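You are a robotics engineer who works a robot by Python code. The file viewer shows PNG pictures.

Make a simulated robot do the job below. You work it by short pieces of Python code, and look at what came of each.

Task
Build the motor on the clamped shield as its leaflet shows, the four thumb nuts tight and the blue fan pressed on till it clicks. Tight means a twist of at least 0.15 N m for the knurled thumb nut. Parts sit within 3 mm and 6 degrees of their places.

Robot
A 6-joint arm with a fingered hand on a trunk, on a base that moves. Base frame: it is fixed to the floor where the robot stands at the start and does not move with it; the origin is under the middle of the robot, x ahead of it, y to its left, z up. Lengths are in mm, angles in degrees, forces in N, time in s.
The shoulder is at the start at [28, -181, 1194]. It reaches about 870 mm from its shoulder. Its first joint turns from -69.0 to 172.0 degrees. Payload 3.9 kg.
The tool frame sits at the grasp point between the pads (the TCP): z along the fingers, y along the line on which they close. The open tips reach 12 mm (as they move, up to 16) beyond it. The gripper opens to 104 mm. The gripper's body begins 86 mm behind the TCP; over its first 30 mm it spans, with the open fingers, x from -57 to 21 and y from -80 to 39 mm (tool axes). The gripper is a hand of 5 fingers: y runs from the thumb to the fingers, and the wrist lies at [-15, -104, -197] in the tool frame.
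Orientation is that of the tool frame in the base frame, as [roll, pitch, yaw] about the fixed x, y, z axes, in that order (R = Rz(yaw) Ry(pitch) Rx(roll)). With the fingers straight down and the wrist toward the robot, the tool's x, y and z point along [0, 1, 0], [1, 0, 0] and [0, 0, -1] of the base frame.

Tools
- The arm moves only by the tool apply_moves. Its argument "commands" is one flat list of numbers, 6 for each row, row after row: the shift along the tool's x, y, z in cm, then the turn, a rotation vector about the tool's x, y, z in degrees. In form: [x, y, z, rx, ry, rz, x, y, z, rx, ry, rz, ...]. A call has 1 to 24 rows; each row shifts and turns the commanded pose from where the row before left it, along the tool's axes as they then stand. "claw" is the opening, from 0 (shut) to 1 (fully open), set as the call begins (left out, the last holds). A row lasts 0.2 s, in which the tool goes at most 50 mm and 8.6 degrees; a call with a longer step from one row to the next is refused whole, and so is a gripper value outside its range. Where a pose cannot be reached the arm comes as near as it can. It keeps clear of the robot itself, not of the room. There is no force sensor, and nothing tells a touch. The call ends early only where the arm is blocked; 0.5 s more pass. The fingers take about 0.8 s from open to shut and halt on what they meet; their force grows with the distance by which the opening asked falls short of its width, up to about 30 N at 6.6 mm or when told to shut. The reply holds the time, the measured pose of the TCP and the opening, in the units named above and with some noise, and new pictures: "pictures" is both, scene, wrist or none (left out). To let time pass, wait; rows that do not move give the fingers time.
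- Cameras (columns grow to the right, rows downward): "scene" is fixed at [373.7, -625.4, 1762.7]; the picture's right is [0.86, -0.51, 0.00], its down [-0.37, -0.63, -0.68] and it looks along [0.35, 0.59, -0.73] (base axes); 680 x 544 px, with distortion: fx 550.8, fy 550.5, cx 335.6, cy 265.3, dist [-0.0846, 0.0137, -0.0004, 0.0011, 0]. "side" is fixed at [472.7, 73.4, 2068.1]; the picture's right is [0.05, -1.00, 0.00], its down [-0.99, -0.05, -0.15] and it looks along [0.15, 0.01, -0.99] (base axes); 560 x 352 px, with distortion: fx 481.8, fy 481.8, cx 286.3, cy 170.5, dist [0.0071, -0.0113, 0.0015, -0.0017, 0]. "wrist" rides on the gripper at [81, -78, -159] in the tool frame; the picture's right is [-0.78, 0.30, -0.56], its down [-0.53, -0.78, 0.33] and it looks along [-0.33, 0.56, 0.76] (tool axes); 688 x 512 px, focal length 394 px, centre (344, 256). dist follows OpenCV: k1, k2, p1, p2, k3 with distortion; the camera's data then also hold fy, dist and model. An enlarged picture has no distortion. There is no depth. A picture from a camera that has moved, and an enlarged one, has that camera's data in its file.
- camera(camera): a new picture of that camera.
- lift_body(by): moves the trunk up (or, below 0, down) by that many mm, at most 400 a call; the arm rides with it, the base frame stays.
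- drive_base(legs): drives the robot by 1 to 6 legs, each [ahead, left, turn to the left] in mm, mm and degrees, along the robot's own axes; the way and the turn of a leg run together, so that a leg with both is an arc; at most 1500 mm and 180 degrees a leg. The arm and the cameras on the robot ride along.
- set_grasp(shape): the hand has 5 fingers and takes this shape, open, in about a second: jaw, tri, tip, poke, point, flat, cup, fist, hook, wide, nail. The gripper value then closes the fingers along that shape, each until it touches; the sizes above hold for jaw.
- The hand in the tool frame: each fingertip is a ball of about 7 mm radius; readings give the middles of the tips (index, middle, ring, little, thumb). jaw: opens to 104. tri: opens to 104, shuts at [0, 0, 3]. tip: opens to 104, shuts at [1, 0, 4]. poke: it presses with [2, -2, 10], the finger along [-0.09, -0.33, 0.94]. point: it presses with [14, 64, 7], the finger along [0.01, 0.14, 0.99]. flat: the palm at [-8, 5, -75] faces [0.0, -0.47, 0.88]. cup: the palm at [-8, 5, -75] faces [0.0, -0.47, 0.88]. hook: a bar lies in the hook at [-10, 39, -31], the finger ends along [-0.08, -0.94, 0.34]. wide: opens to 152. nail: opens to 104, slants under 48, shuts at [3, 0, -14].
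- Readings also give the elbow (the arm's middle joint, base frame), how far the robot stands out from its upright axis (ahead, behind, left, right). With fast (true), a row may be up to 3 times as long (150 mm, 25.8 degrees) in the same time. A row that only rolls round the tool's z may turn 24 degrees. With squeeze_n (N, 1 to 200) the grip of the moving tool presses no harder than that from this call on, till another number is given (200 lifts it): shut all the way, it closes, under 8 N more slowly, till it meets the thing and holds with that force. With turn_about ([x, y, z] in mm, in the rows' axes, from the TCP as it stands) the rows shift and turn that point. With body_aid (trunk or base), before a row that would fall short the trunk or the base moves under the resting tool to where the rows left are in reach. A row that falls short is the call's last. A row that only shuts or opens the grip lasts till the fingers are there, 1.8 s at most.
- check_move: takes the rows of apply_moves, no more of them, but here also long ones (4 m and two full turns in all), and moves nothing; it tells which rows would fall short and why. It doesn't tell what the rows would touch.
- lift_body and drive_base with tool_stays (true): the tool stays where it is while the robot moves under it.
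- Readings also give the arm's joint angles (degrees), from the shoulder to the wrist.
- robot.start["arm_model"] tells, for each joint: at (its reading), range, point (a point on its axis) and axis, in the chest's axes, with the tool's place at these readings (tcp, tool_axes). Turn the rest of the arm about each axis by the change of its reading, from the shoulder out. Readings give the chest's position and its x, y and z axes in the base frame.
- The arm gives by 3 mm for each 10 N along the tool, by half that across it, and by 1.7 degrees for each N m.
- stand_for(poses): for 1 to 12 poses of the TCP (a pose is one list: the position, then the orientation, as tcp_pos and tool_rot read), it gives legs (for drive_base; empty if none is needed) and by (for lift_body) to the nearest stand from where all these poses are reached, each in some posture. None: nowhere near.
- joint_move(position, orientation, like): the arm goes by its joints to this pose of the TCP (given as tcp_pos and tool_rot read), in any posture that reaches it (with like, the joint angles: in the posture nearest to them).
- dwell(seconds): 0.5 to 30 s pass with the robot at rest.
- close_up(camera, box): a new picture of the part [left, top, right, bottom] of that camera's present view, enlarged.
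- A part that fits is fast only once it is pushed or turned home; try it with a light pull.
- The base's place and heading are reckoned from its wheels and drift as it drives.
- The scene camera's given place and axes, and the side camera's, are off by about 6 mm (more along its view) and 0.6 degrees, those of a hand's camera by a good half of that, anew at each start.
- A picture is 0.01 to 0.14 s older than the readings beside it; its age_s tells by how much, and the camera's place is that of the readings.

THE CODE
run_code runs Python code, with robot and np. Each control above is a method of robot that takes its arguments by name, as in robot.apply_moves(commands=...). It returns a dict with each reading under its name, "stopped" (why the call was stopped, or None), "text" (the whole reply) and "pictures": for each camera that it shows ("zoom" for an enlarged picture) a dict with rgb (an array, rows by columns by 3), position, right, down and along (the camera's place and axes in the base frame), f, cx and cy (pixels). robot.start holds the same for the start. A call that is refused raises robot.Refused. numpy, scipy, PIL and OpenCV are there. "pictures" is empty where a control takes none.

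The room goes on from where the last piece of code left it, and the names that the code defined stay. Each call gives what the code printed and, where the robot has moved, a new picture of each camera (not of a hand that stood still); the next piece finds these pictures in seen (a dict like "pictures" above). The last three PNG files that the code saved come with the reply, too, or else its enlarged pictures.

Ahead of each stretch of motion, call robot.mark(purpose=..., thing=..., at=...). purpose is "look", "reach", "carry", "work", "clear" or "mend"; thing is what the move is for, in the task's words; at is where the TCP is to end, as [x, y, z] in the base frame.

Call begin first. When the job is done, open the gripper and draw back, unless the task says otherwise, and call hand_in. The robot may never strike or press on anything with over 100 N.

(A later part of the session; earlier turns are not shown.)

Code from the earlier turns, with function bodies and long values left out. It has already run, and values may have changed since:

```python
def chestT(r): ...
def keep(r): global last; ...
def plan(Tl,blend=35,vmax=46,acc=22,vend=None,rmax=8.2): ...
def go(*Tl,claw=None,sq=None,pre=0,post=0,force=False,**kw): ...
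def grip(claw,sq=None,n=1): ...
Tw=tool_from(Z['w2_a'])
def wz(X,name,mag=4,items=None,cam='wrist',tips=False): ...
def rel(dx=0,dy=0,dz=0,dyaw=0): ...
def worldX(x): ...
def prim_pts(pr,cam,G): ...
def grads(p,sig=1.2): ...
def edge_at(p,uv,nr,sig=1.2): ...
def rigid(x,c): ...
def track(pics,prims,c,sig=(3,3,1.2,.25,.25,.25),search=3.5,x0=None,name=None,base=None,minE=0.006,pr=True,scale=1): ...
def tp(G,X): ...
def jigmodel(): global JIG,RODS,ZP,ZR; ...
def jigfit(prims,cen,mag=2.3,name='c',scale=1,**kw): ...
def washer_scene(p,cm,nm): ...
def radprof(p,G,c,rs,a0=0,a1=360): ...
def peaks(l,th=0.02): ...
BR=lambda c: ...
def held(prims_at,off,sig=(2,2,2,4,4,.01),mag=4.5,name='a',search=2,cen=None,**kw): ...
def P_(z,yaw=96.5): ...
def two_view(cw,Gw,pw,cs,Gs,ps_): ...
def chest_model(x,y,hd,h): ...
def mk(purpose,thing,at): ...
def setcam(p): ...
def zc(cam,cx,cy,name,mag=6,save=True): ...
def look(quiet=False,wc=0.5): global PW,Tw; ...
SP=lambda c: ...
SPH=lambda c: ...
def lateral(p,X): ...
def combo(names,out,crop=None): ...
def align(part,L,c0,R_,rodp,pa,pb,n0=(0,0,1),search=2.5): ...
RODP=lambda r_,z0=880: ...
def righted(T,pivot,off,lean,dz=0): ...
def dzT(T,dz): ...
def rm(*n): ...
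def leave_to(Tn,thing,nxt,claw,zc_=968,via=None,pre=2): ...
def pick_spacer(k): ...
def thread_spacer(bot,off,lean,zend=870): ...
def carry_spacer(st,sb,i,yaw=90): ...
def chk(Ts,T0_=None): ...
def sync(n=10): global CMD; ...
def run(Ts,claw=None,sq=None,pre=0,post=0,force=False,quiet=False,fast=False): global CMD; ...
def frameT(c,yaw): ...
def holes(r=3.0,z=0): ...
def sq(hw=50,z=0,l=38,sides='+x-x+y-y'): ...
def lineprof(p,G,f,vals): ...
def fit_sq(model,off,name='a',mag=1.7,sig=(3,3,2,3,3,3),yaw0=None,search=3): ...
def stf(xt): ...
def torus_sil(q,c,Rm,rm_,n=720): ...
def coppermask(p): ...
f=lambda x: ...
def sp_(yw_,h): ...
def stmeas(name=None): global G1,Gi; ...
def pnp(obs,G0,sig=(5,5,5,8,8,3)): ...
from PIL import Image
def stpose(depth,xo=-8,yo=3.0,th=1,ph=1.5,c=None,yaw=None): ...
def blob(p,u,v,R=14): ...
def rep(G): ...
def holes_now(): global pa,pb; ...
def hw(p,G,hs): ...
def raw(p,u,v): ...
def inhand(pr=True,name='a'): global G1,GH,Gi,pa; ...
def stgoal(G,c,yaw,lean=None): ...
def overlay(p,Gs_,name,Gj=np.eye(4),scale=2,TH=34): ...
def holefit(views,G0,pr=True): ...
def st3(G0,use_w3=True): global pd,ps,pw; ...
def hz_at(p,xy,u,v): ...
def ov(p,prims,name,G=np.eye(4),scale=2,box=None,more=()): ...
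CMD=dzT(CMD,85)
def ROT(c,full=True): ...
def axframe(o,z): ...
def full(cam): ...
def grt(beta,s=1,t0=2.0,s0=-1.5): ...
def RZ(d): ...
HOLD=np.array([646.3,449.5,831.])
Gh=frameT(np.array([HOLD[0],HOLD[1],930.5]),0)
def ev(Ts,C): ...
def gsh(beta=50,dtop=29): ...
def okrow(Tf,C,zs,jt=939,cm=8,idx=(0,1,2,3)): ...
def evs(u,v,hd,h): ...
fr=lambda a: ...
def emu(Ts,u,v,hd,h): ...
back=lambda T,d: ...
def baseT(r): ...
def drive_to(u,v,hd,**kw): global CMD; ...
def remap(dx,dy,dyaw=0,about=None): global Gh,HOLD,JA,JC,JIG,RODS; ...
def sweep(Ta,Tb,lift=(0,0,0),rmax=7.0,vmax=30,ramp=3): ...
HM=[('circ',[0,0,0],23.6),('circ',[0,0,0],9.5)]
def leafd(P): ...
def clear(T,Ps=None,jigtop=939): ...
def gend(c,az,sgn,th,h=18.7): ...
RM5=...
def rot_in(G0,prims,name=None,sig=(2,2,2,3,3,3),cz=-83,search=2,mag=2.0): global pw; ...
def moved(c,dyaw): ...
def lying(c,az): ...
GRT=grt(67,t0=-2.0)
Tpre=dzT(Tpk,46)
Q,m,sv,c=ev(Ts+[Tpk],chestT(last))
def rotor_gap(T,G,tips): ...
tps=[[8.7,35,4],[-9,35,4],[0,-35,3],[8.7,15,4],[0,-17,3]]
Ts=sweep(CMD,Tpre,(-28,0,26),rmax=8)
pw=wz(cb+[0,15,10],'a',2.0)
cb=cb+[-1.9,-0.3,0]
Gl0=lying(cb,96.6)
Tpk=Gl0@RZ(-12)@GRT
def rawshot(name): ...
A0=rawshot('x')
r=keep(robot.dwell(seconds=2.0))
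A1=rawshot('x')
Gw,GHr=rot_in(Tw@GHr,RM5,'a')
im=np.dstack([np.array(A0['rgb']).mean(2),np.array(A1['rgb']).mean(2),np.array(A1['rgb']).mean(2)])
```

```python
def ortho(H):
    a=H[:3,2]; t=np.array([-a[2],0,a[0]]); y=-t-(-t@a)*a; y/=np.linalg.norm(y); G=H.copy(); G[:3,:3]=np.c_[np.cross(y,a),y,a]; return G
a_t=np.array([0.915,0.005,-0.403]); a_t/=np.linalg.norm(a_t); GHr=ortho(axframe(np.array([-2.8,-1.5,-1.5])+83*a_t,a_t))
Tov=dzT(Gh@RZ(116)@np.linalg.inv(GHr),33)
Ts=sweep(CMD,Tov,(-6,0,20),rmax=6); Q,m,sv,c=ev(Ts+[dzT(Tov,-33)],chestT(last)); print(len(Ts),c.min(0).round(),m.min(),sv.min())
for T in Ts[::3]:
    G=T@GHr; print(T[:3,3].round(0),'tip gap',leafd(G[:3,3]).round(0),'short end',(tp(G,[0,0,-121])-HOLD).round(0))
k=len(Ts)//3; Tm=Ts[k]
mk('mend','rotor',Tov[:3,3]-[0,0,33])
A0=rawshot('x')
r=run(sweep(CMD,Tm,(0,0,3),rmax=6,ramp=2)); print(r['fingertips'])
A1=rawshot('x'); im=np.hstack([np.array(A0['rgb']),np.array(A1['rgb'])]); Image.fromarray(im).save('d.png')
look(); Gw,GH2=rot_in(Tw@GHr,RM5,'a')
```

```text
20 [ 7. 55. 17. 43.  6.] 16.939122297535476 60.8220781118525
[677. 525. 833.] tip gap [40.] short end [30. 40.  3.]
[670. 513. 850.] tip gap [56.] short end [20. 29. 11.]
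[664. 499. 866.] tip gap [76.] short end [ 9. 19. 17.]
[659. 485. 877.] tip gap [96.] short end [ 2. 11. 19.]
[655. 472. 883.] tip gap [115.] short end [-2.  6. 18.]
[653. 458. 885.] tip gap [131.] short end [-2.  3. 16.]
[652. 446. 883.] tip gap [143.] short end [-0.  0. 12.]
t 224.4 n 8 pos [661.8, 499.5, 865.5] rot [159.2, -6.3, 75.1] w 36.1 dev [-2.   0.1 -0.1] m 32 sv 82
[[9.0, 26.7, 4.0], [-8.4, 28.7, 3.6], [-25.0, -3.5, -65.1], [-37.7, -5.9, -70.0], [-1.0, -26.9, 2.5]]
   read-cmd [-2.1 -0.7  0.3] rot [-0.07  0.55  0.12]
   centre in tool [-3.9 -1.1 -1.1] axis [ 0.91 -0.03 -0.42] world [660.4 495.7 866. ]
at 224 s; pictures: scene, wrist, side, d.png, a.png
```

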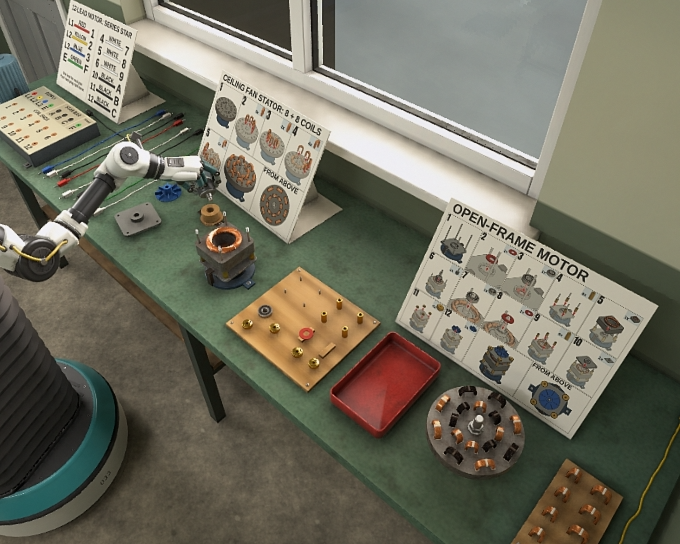

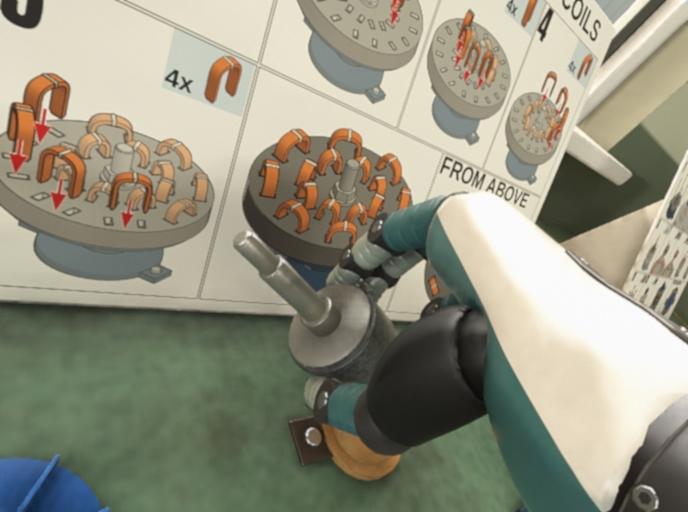

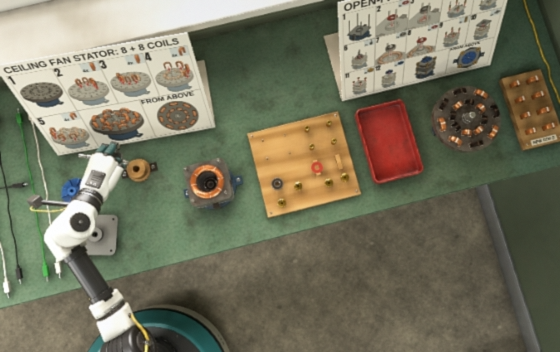

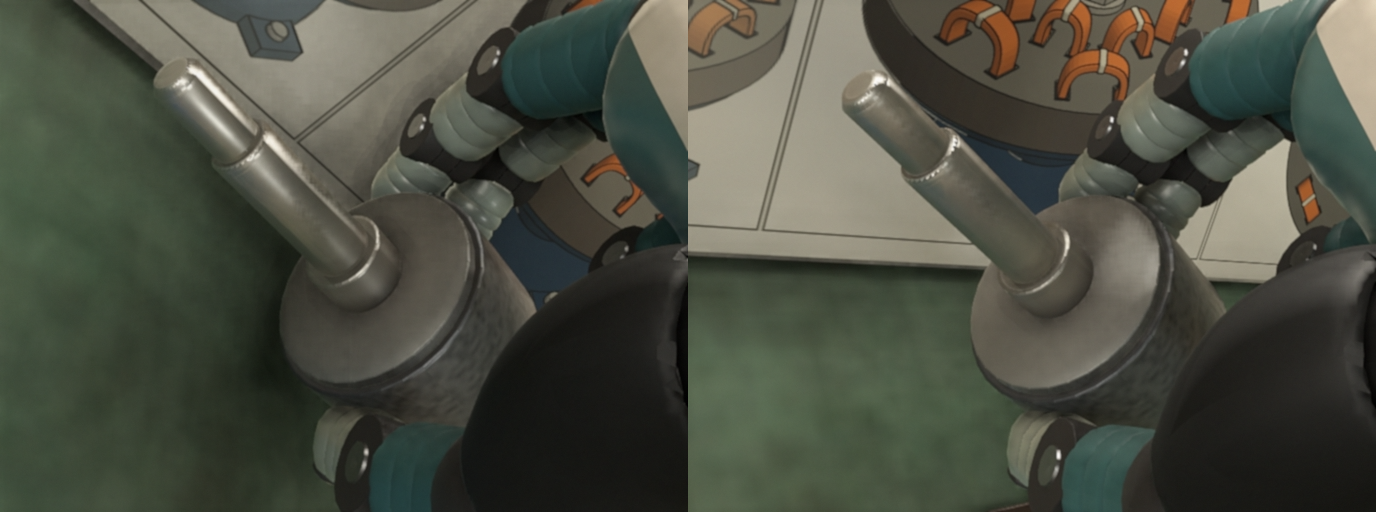

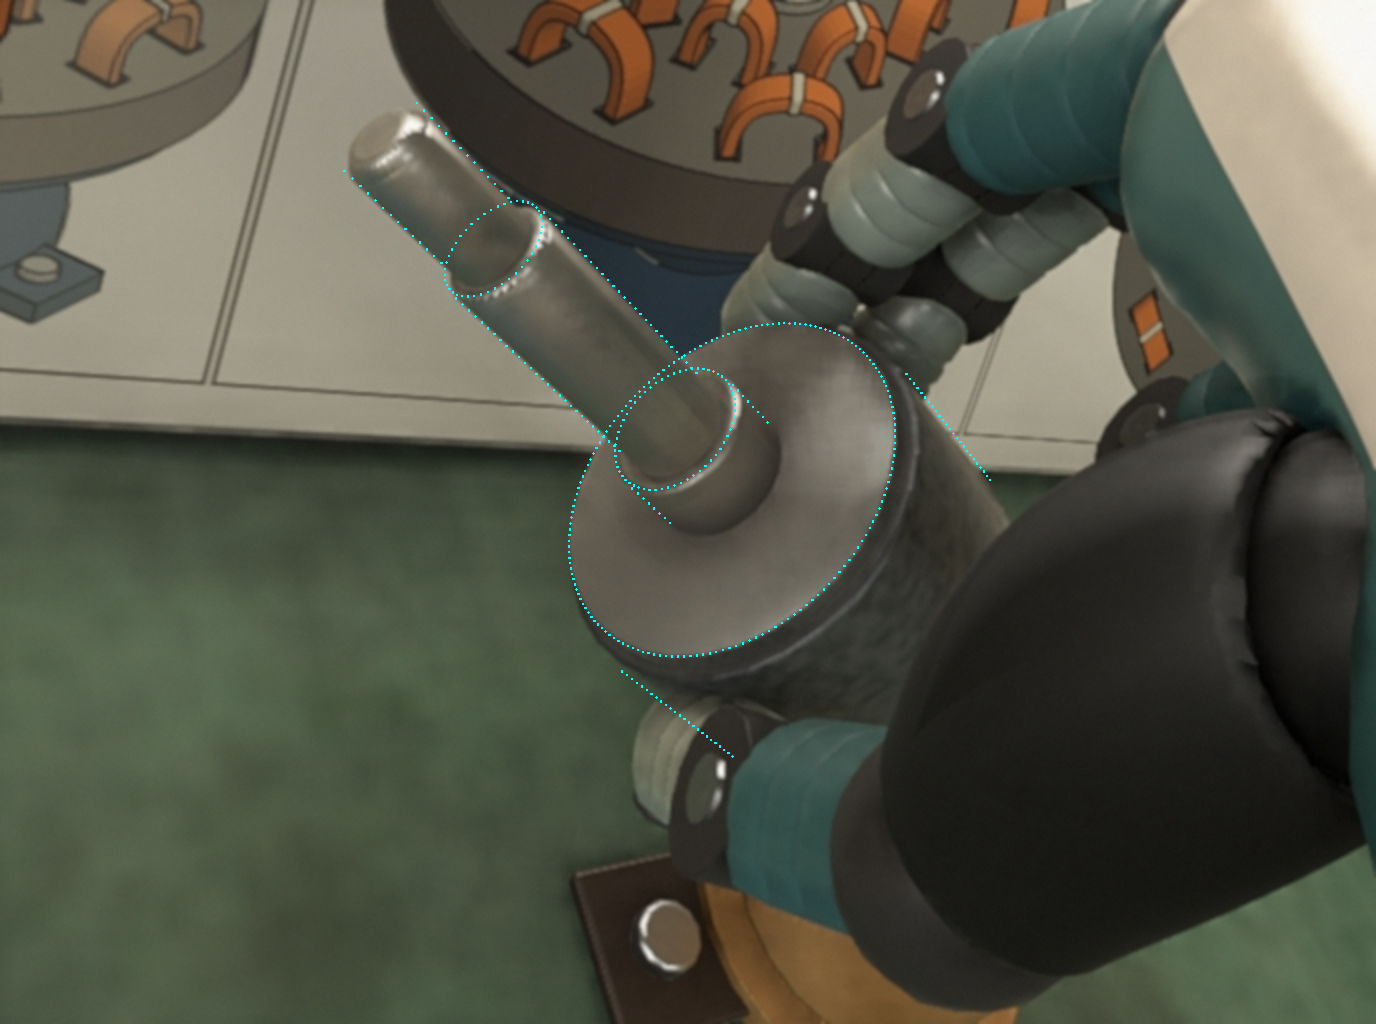

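```python
import cv2
def gray(p): 
    g=np.array(p['rgb']).astype(np.float32).mean(2); g=np.log(g+8); return cv2.GaussianBlur(g,(0,0),1.2)-cv2.GaussianBlur(g,(0,0),8)
def shift(Pa,Pb,u,v,R=22,S=40):
    a=gray(Pa); b=gray(Pb); t=a[v-R:v+R,u-R:u+R]; y0,x0=max(v-R-S,0),max(u-R-S,0); w=b[y0:v+R+S,x0:u+R+S]
    m=cv2.matchTemplate(w,t,cv2.TM_CCOEFF_NORMED); j=np.unravel_index(m.argmax(),m.shape); return (int(j[1]+x0+R-u),int(j[0]+y0+R-v),round(float(m.max()),2))
def watch(Aref,spots):
    A=rawshot('x'); print('   moved px',{k:shift(Aref,A,*uv) for k,uv in spots.items()}); Image.fromarray(np.hstack([np.array(Aref['rgb']),np.array(A['rgb'])])).save('d.png'); return A
SPOTS={'thumb':(364,465),'index':(418,128),'step':(245,160),'collar':(360,270)}
Tov=dzT(Gh@RZ(116)@np.linalg.inv(GHr),33)
Ts=sweep(CMD,Tov,(0,0,8),rmax=3); 
k=[i for i,T in enumerate(Ts) if -T[2,0]<-0.40][0]; Tm=Ts[k]; print((tp(Tm@GHr,[0,0,-121])-HOLD).round(0))
r=run(sweep(CMD,Tm,rmax=5,ramp=2)); print(r['fingertips'])
A2=watch(A1,SPOTS)
```

```text
[ 3. 11. 18.]
t 226.0 n 6 pos [659.2, 483.1, 878.0] rot [158.0, -24.1, 66.3] w 36.0 dev [-1.2 -0.8  1. ] m 38 sv 84
[[9.0, 26.7, 4.0], [-8.4, 28.7, 3.6], [-25.0, -3.5, -65.1], [-37.7, -5.9, -70.0], [-1.0, -26.9, 2.5]]
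   moved px {'thumb': (-3, -3, 0.94), 'index': (0, 0, 0.74), 'step': (2, -8, 0.82), 'collar': (-1, -4, 0.92)}
at 226 s; pictures: scene, wrist, side, d.png
```

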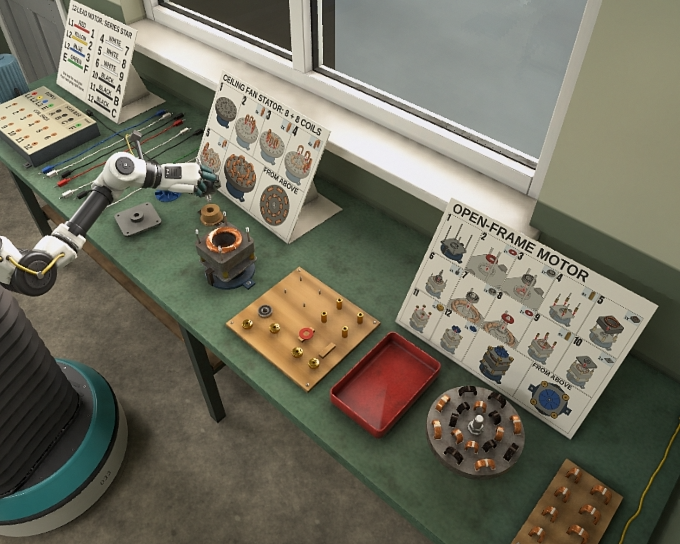

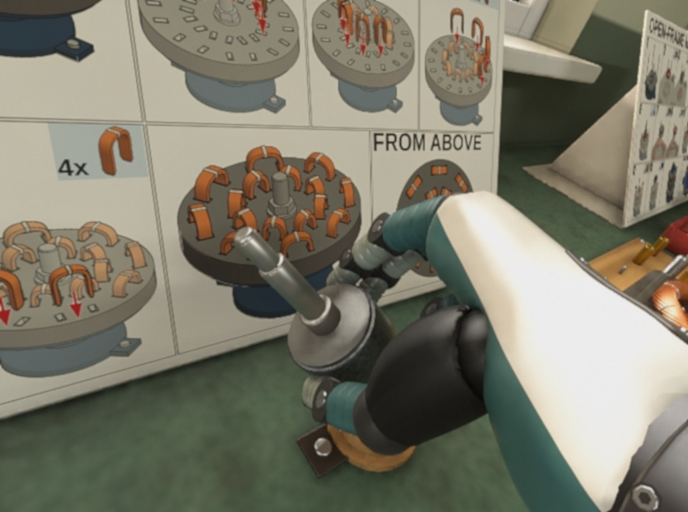

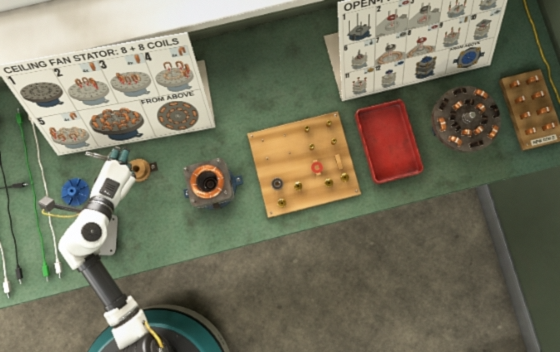

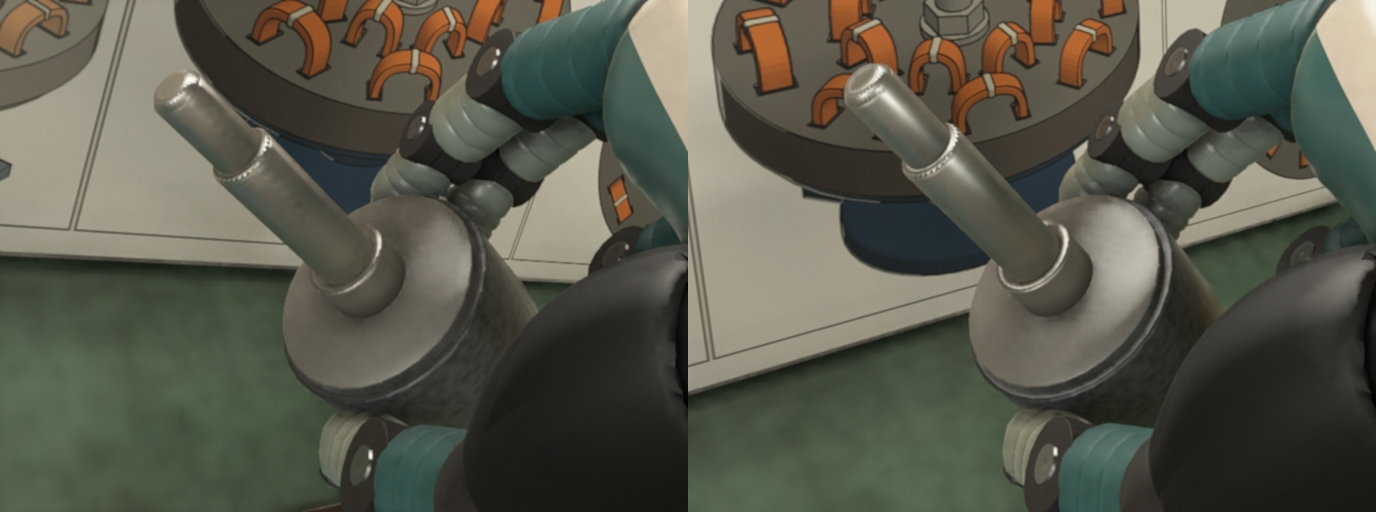

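```python
Ts=sweep(CMD,Tov,(0,0,4),rmax=3); Tm=Ts[len(Ts)//2-1]
r=run(sweep(CMD,Tm,rmax=6,ramp=2)); print(r['fingertips'])
A3=watch(A1,SPOTS)
s1=shift(A1,A3,*SPOTS['collar']); s2=shift(A1,A3,*SPOTS['thumb'])
if np.hypot(*s1[:2])<12 and np.hypot(*s2[:2])<12:
    r=run(sweep(CMD,Tov,rmax=6,ramp=2)); print(r['fingertips'])
    A4=watch(A1,SPOTS)
look(); Gw,GH2=rot_in(Tw@GHr,RM5,'a')
RM6=[('cyl',[0,0],4.4,-17,-3,1.0),('cyl',[0,0],5.9,-50,-22,1.0),('cyl',[0,0],23.75,-95,-70,1.0),('arc',[0,0,-65],21.5,'f'),('cyl',[0,0],7.9,-63,-55,1.0),('cyl',[0,0],5.9,-120,-114,1.0)]
Hh_=frameT(HOLD+[0,0,.5],0); cb2=tp(Gw,[0,0,-75])
ps=wz(cb2,'sc',6,cam='scene'); pd=wz(cb2,'sd',6,cam='side')
for p,nm in ((ps,'sc'),(pd,'sd')): ov(p,RM6,nm,Gw,more=[(HM,Hh_,'yellow')])
print('short end',tp(Gw,[0,0,-122])-HOLD,'lean',np.degrees(Gw[:2,2])); rm('d')
```

```text
t 227.6 n 6 pos [655.9, 462.5, 883.1] rot [161.4, -46.1, 53.0] w 35.1 dev [-0.1 -2.  -0.6] m 41 sv 75
[[8.1, 27.4, 4.1], [-8.8, 27.8, 4.1], [-25.0, -3.5, -65.1], [-37.7, -5.9, -70.0], [0.9, -27.6, 3.5]]
   moved px {'thumb': (-10, -2, 0.69), 'index': (1, 2, 0.55), 'step': (11, -17, 0.74), 'collar': (0, -7, 0.86)}
t 229.0 n 6 pos [650.6, 444.1, 881.8] rot [179.9, -65.6, 25.8] w 35.2 dev [-1.1 -1.  -0.7] m 23 sv 67
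[[8.1, 27.4, 4.1], [-8.6, 28.9, 5.1], [-25.0, -3.5, -65.1], [-37.7, -5.9, -70.0], [-1.2, -26.4, 3.7]]
   moved px {'thumb': (-31, -30, 0.51), 'index': (1, 1, 0.6), 'step': (15, -9, 0.64), 'collar': (6, -3, 0.8)}
   read-cmd [-1.5 -0.3 -0.6] rot [-0.    0.61 -0.26]
   centre in tool [-3.9 -2.  -2.4] axis [ 0.9  -0.   -0.45] world [646.7 445.1 879.6]
short end [-0.74  0.25  9.63] lean [-2.02 -0.69]
at 229 s; pictures: scene, wrist, side, a.png, sc.png, sd.png
```

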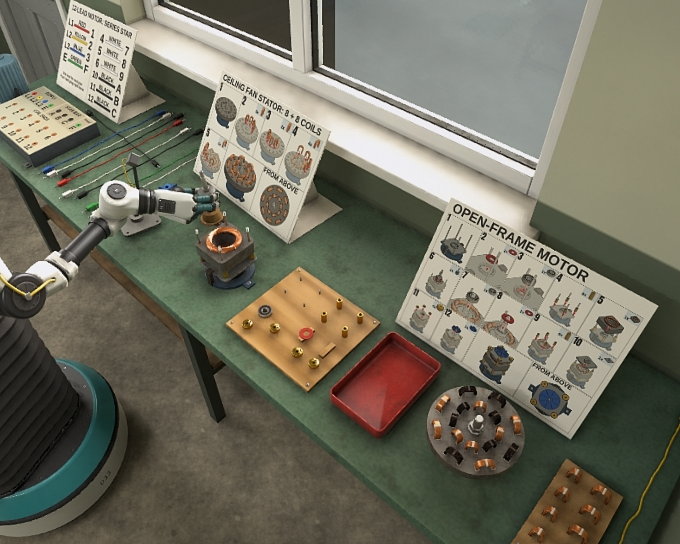

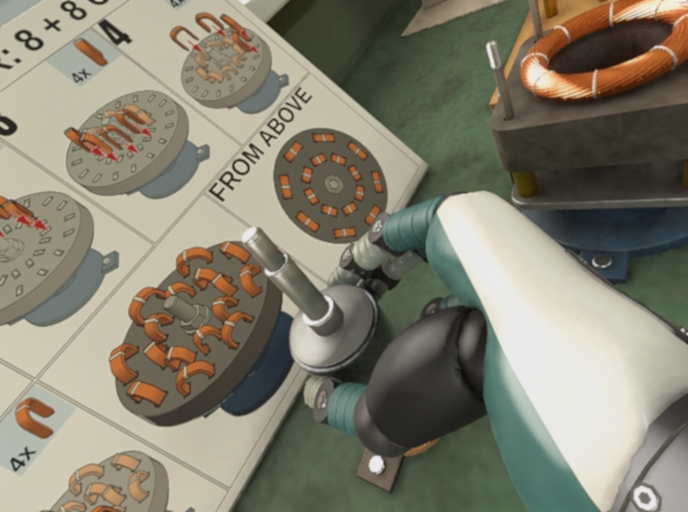

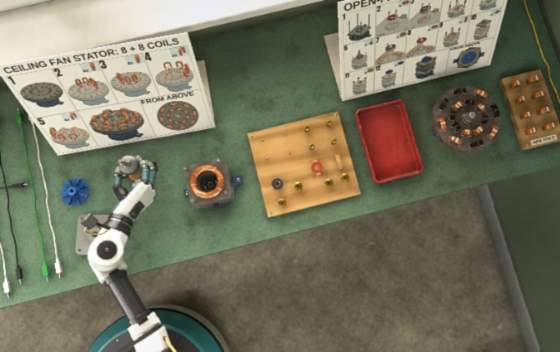

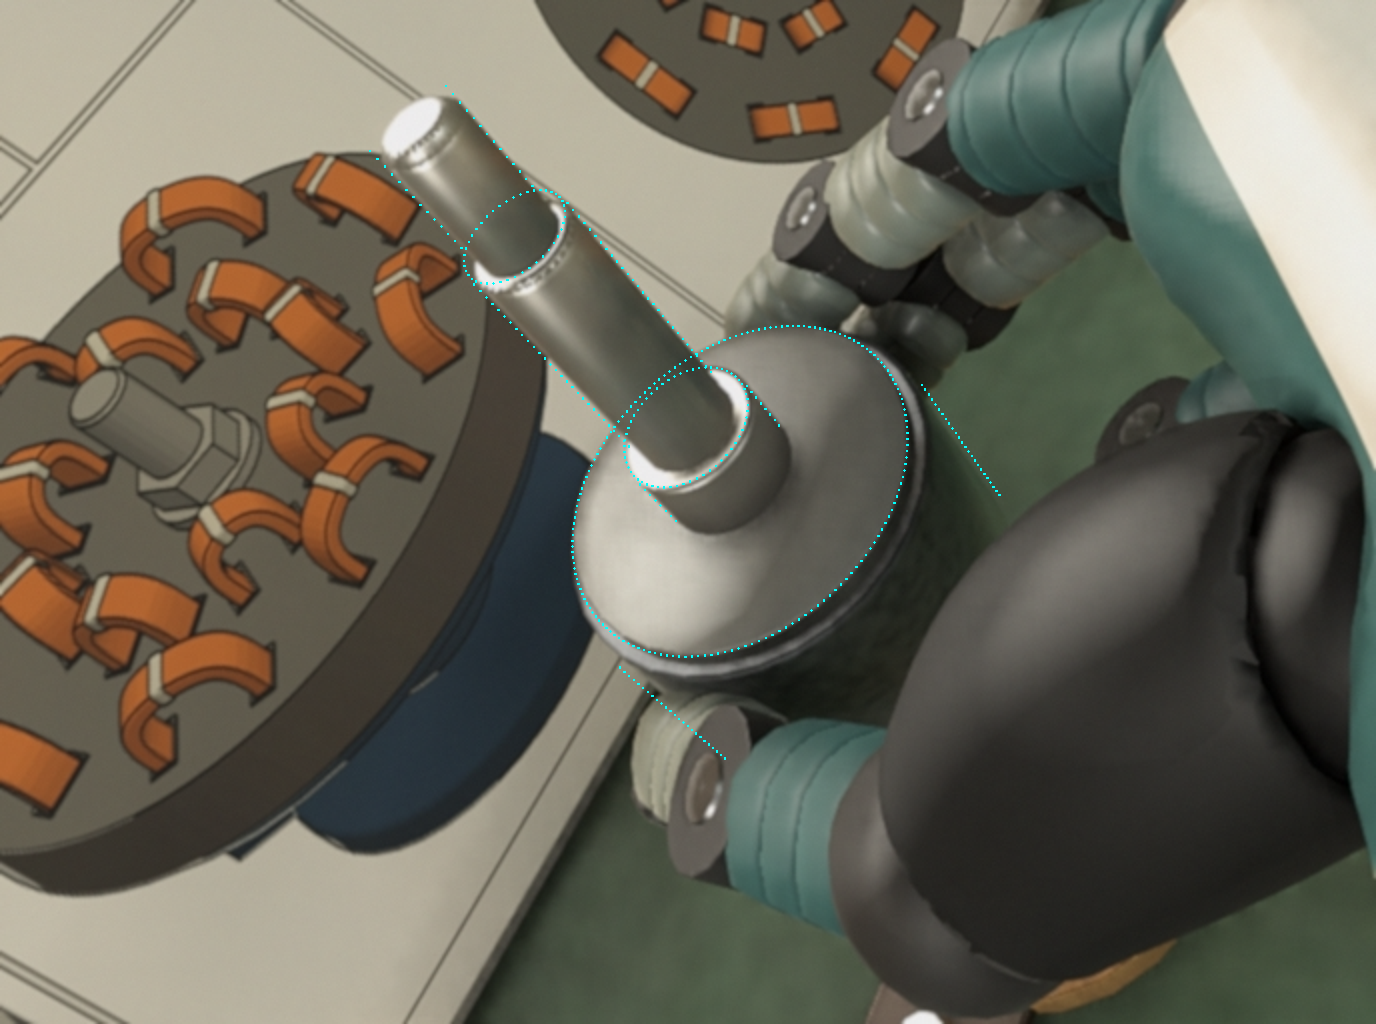

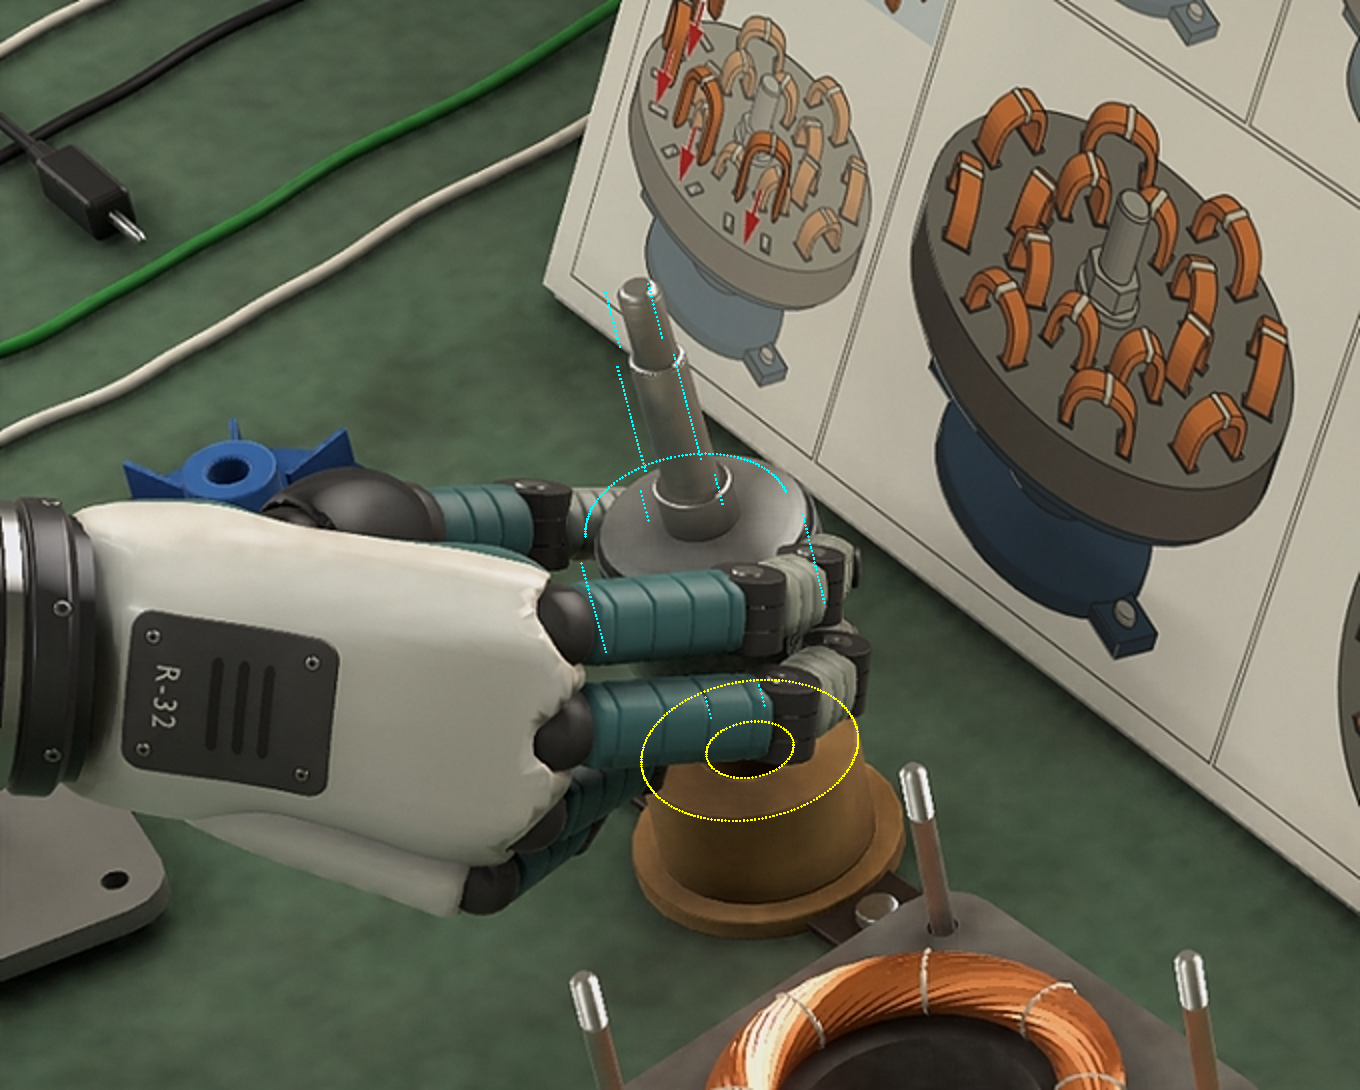

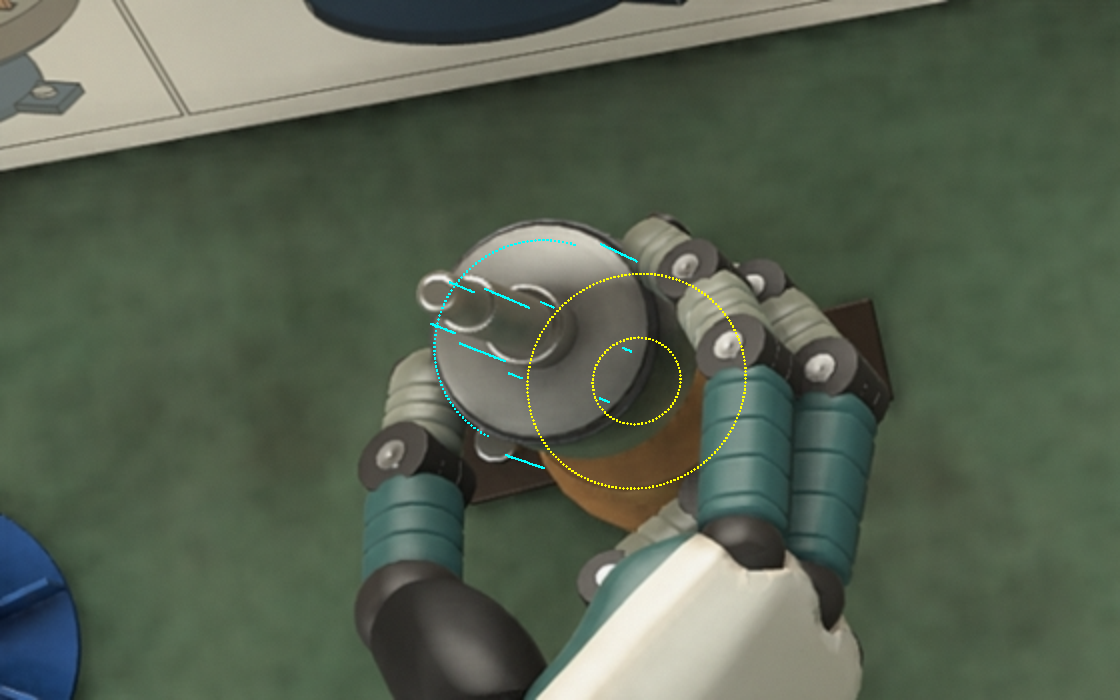

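```python
RM7=[('cyl',[0,0],4.4,-17,-3,1.0),('cyl',[0,0],5.9,-50,-22,1.0),('arc',[0,0,-65],21.5,'f'),('cyl',[0,0],7.9,-63,-55,1.0),('arc',[0,0,-53.6],7.7,'n')]
G0=Gw.copy(); G0[:3,3]+=[3,-0.5,0]
Gf=track([ps,pd],RM7,tp(G0,[0,0,-50]),base=G0,sig=(2,2,2,2,2,.1),search=0); print('short end',tp(Gf,[0,0,-122])-HOLD,'lean',np.degrees(Gf[:2,2]))
for p,nm in ((ps,'sc'),(pd,'sd')): ov(p,RM7,nm,Gf,scale=4,box=(270,120,450,420) if nm=='sc' else (190,90,400,280),more=[(HM,Hh_,'yellow')])
```

```text
fit [ 0.27  2.12 -2.55 -0.92 -0.72 -0.  ] sd [0.1  0.28 0.29 0.55 0.21 0.1 ] pts 170 / 414 mad 0.196
short end [3.43 0.72 7.11] lean [-2.74  0.23]
at 229 s; pictures: sc.png, sd.png
```

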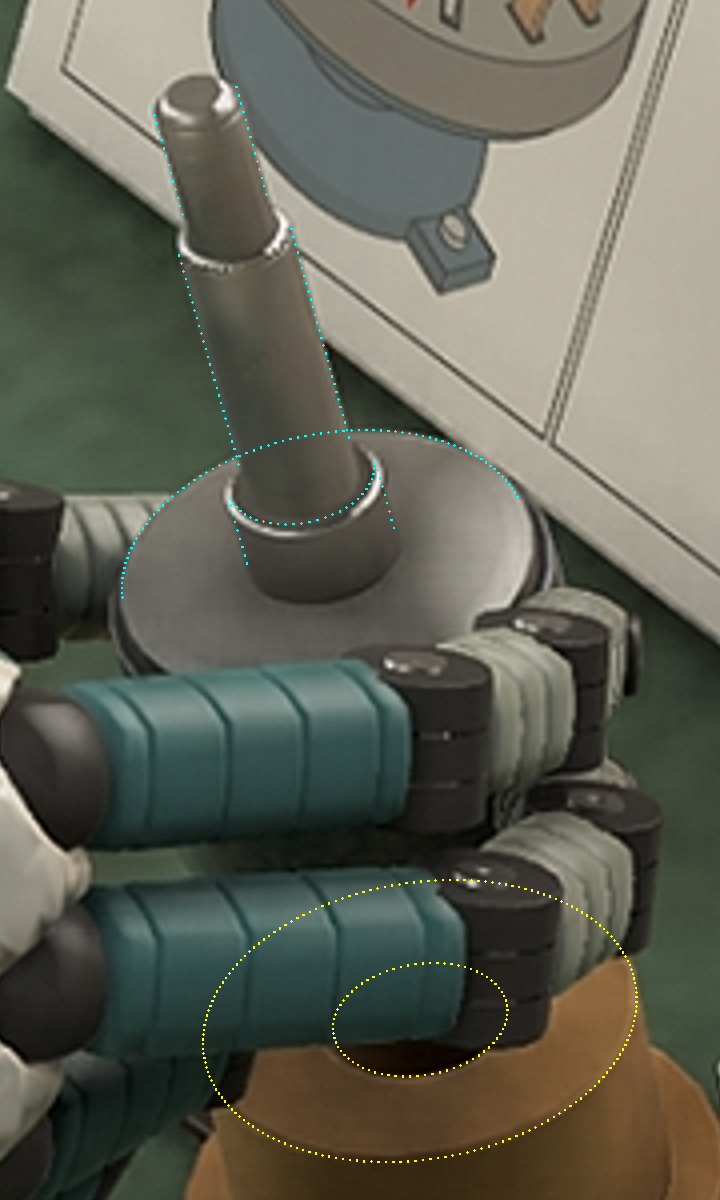

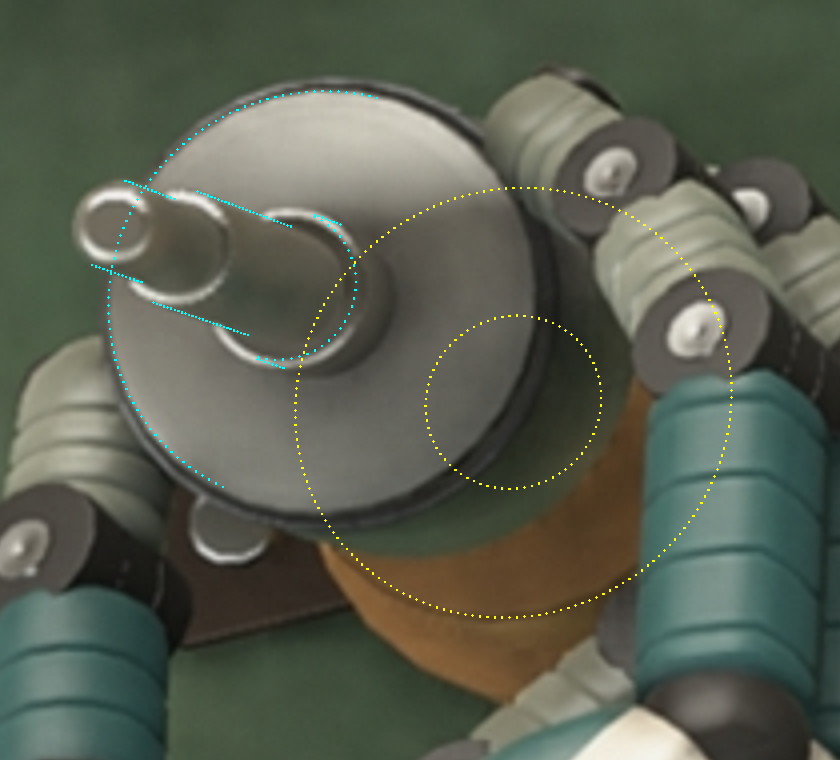

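```python
se=tp(Gf,[0,0,-122]); T1=righted(CMD,se,[3.1,-0.3],np.radians([-2.5,0.0]),-3)
Te=dzT(T1,-28.5)
mk('mend','rotor',Te[:3,3])
r=run([T1]+plan([T1,Te],vmax=7,acc=4,vend=2.5)); print(r['fingertips'])
look(); Gp=frameT(np.array([HOLD[0]+.1,HOLD[1]+1,931.5]),0); Gw,GH2=rot_in(Gp,RM5,'a')
cb2=tp(Gp,[0,0,-70]); ps=wz(cb2,'sc',6,cam='scene'); pd=wz(cb2,'sd',6,cam='side')
Gf=track([ps,pd],RM7,tp(Gp,[0,0,-50]),base=Gp,sig=(2,2,2,2,2,.1),search=0); print('top',Gf[:3,3],'lean',np.degrees(Gf[:2,2]))
for p,nm in ((ps,'sc'),(pd,'sd')): ov(p,RM7,nm,Gp,more=[(HM,Hh_,'yellow')])
```

```text
t 230.6 n 7 pos [649.2, 444.6, 856.4] rot [-178.0, -64.0, 24.1] w 35.1 dev [-1.3 -0.8  5.5] m 22 sv 65
[[8.1, 27.4, 4.1], [-9.8, 28.3, 4.2], [-25.0, -3.5, -65.1], [-37.7, -5.9, -70.0], [0.1, -26.8, 3.1]]
   read-cmd [-1.4  0.2  4.4] rot [ 0.16  0.05 -0.12]
   centre in tool [-4.8 -1.9 -3.3] axis [ 0.9  -0.   -0.43] world [644.4 445.  850.4]
   fit [ 0.34 -0.45  2.17  0.96  0.55  0.  ] sd [0.1  0.23 0.28 0.46 0.23 0.1 ] pts 182 / 414 mad 0.19
top [649.72 445.01 933.66] lean [ 0.55 -0.96]
at 231 s; pictures: scene, wrist, side, a.png, sc.png, sd.png
```

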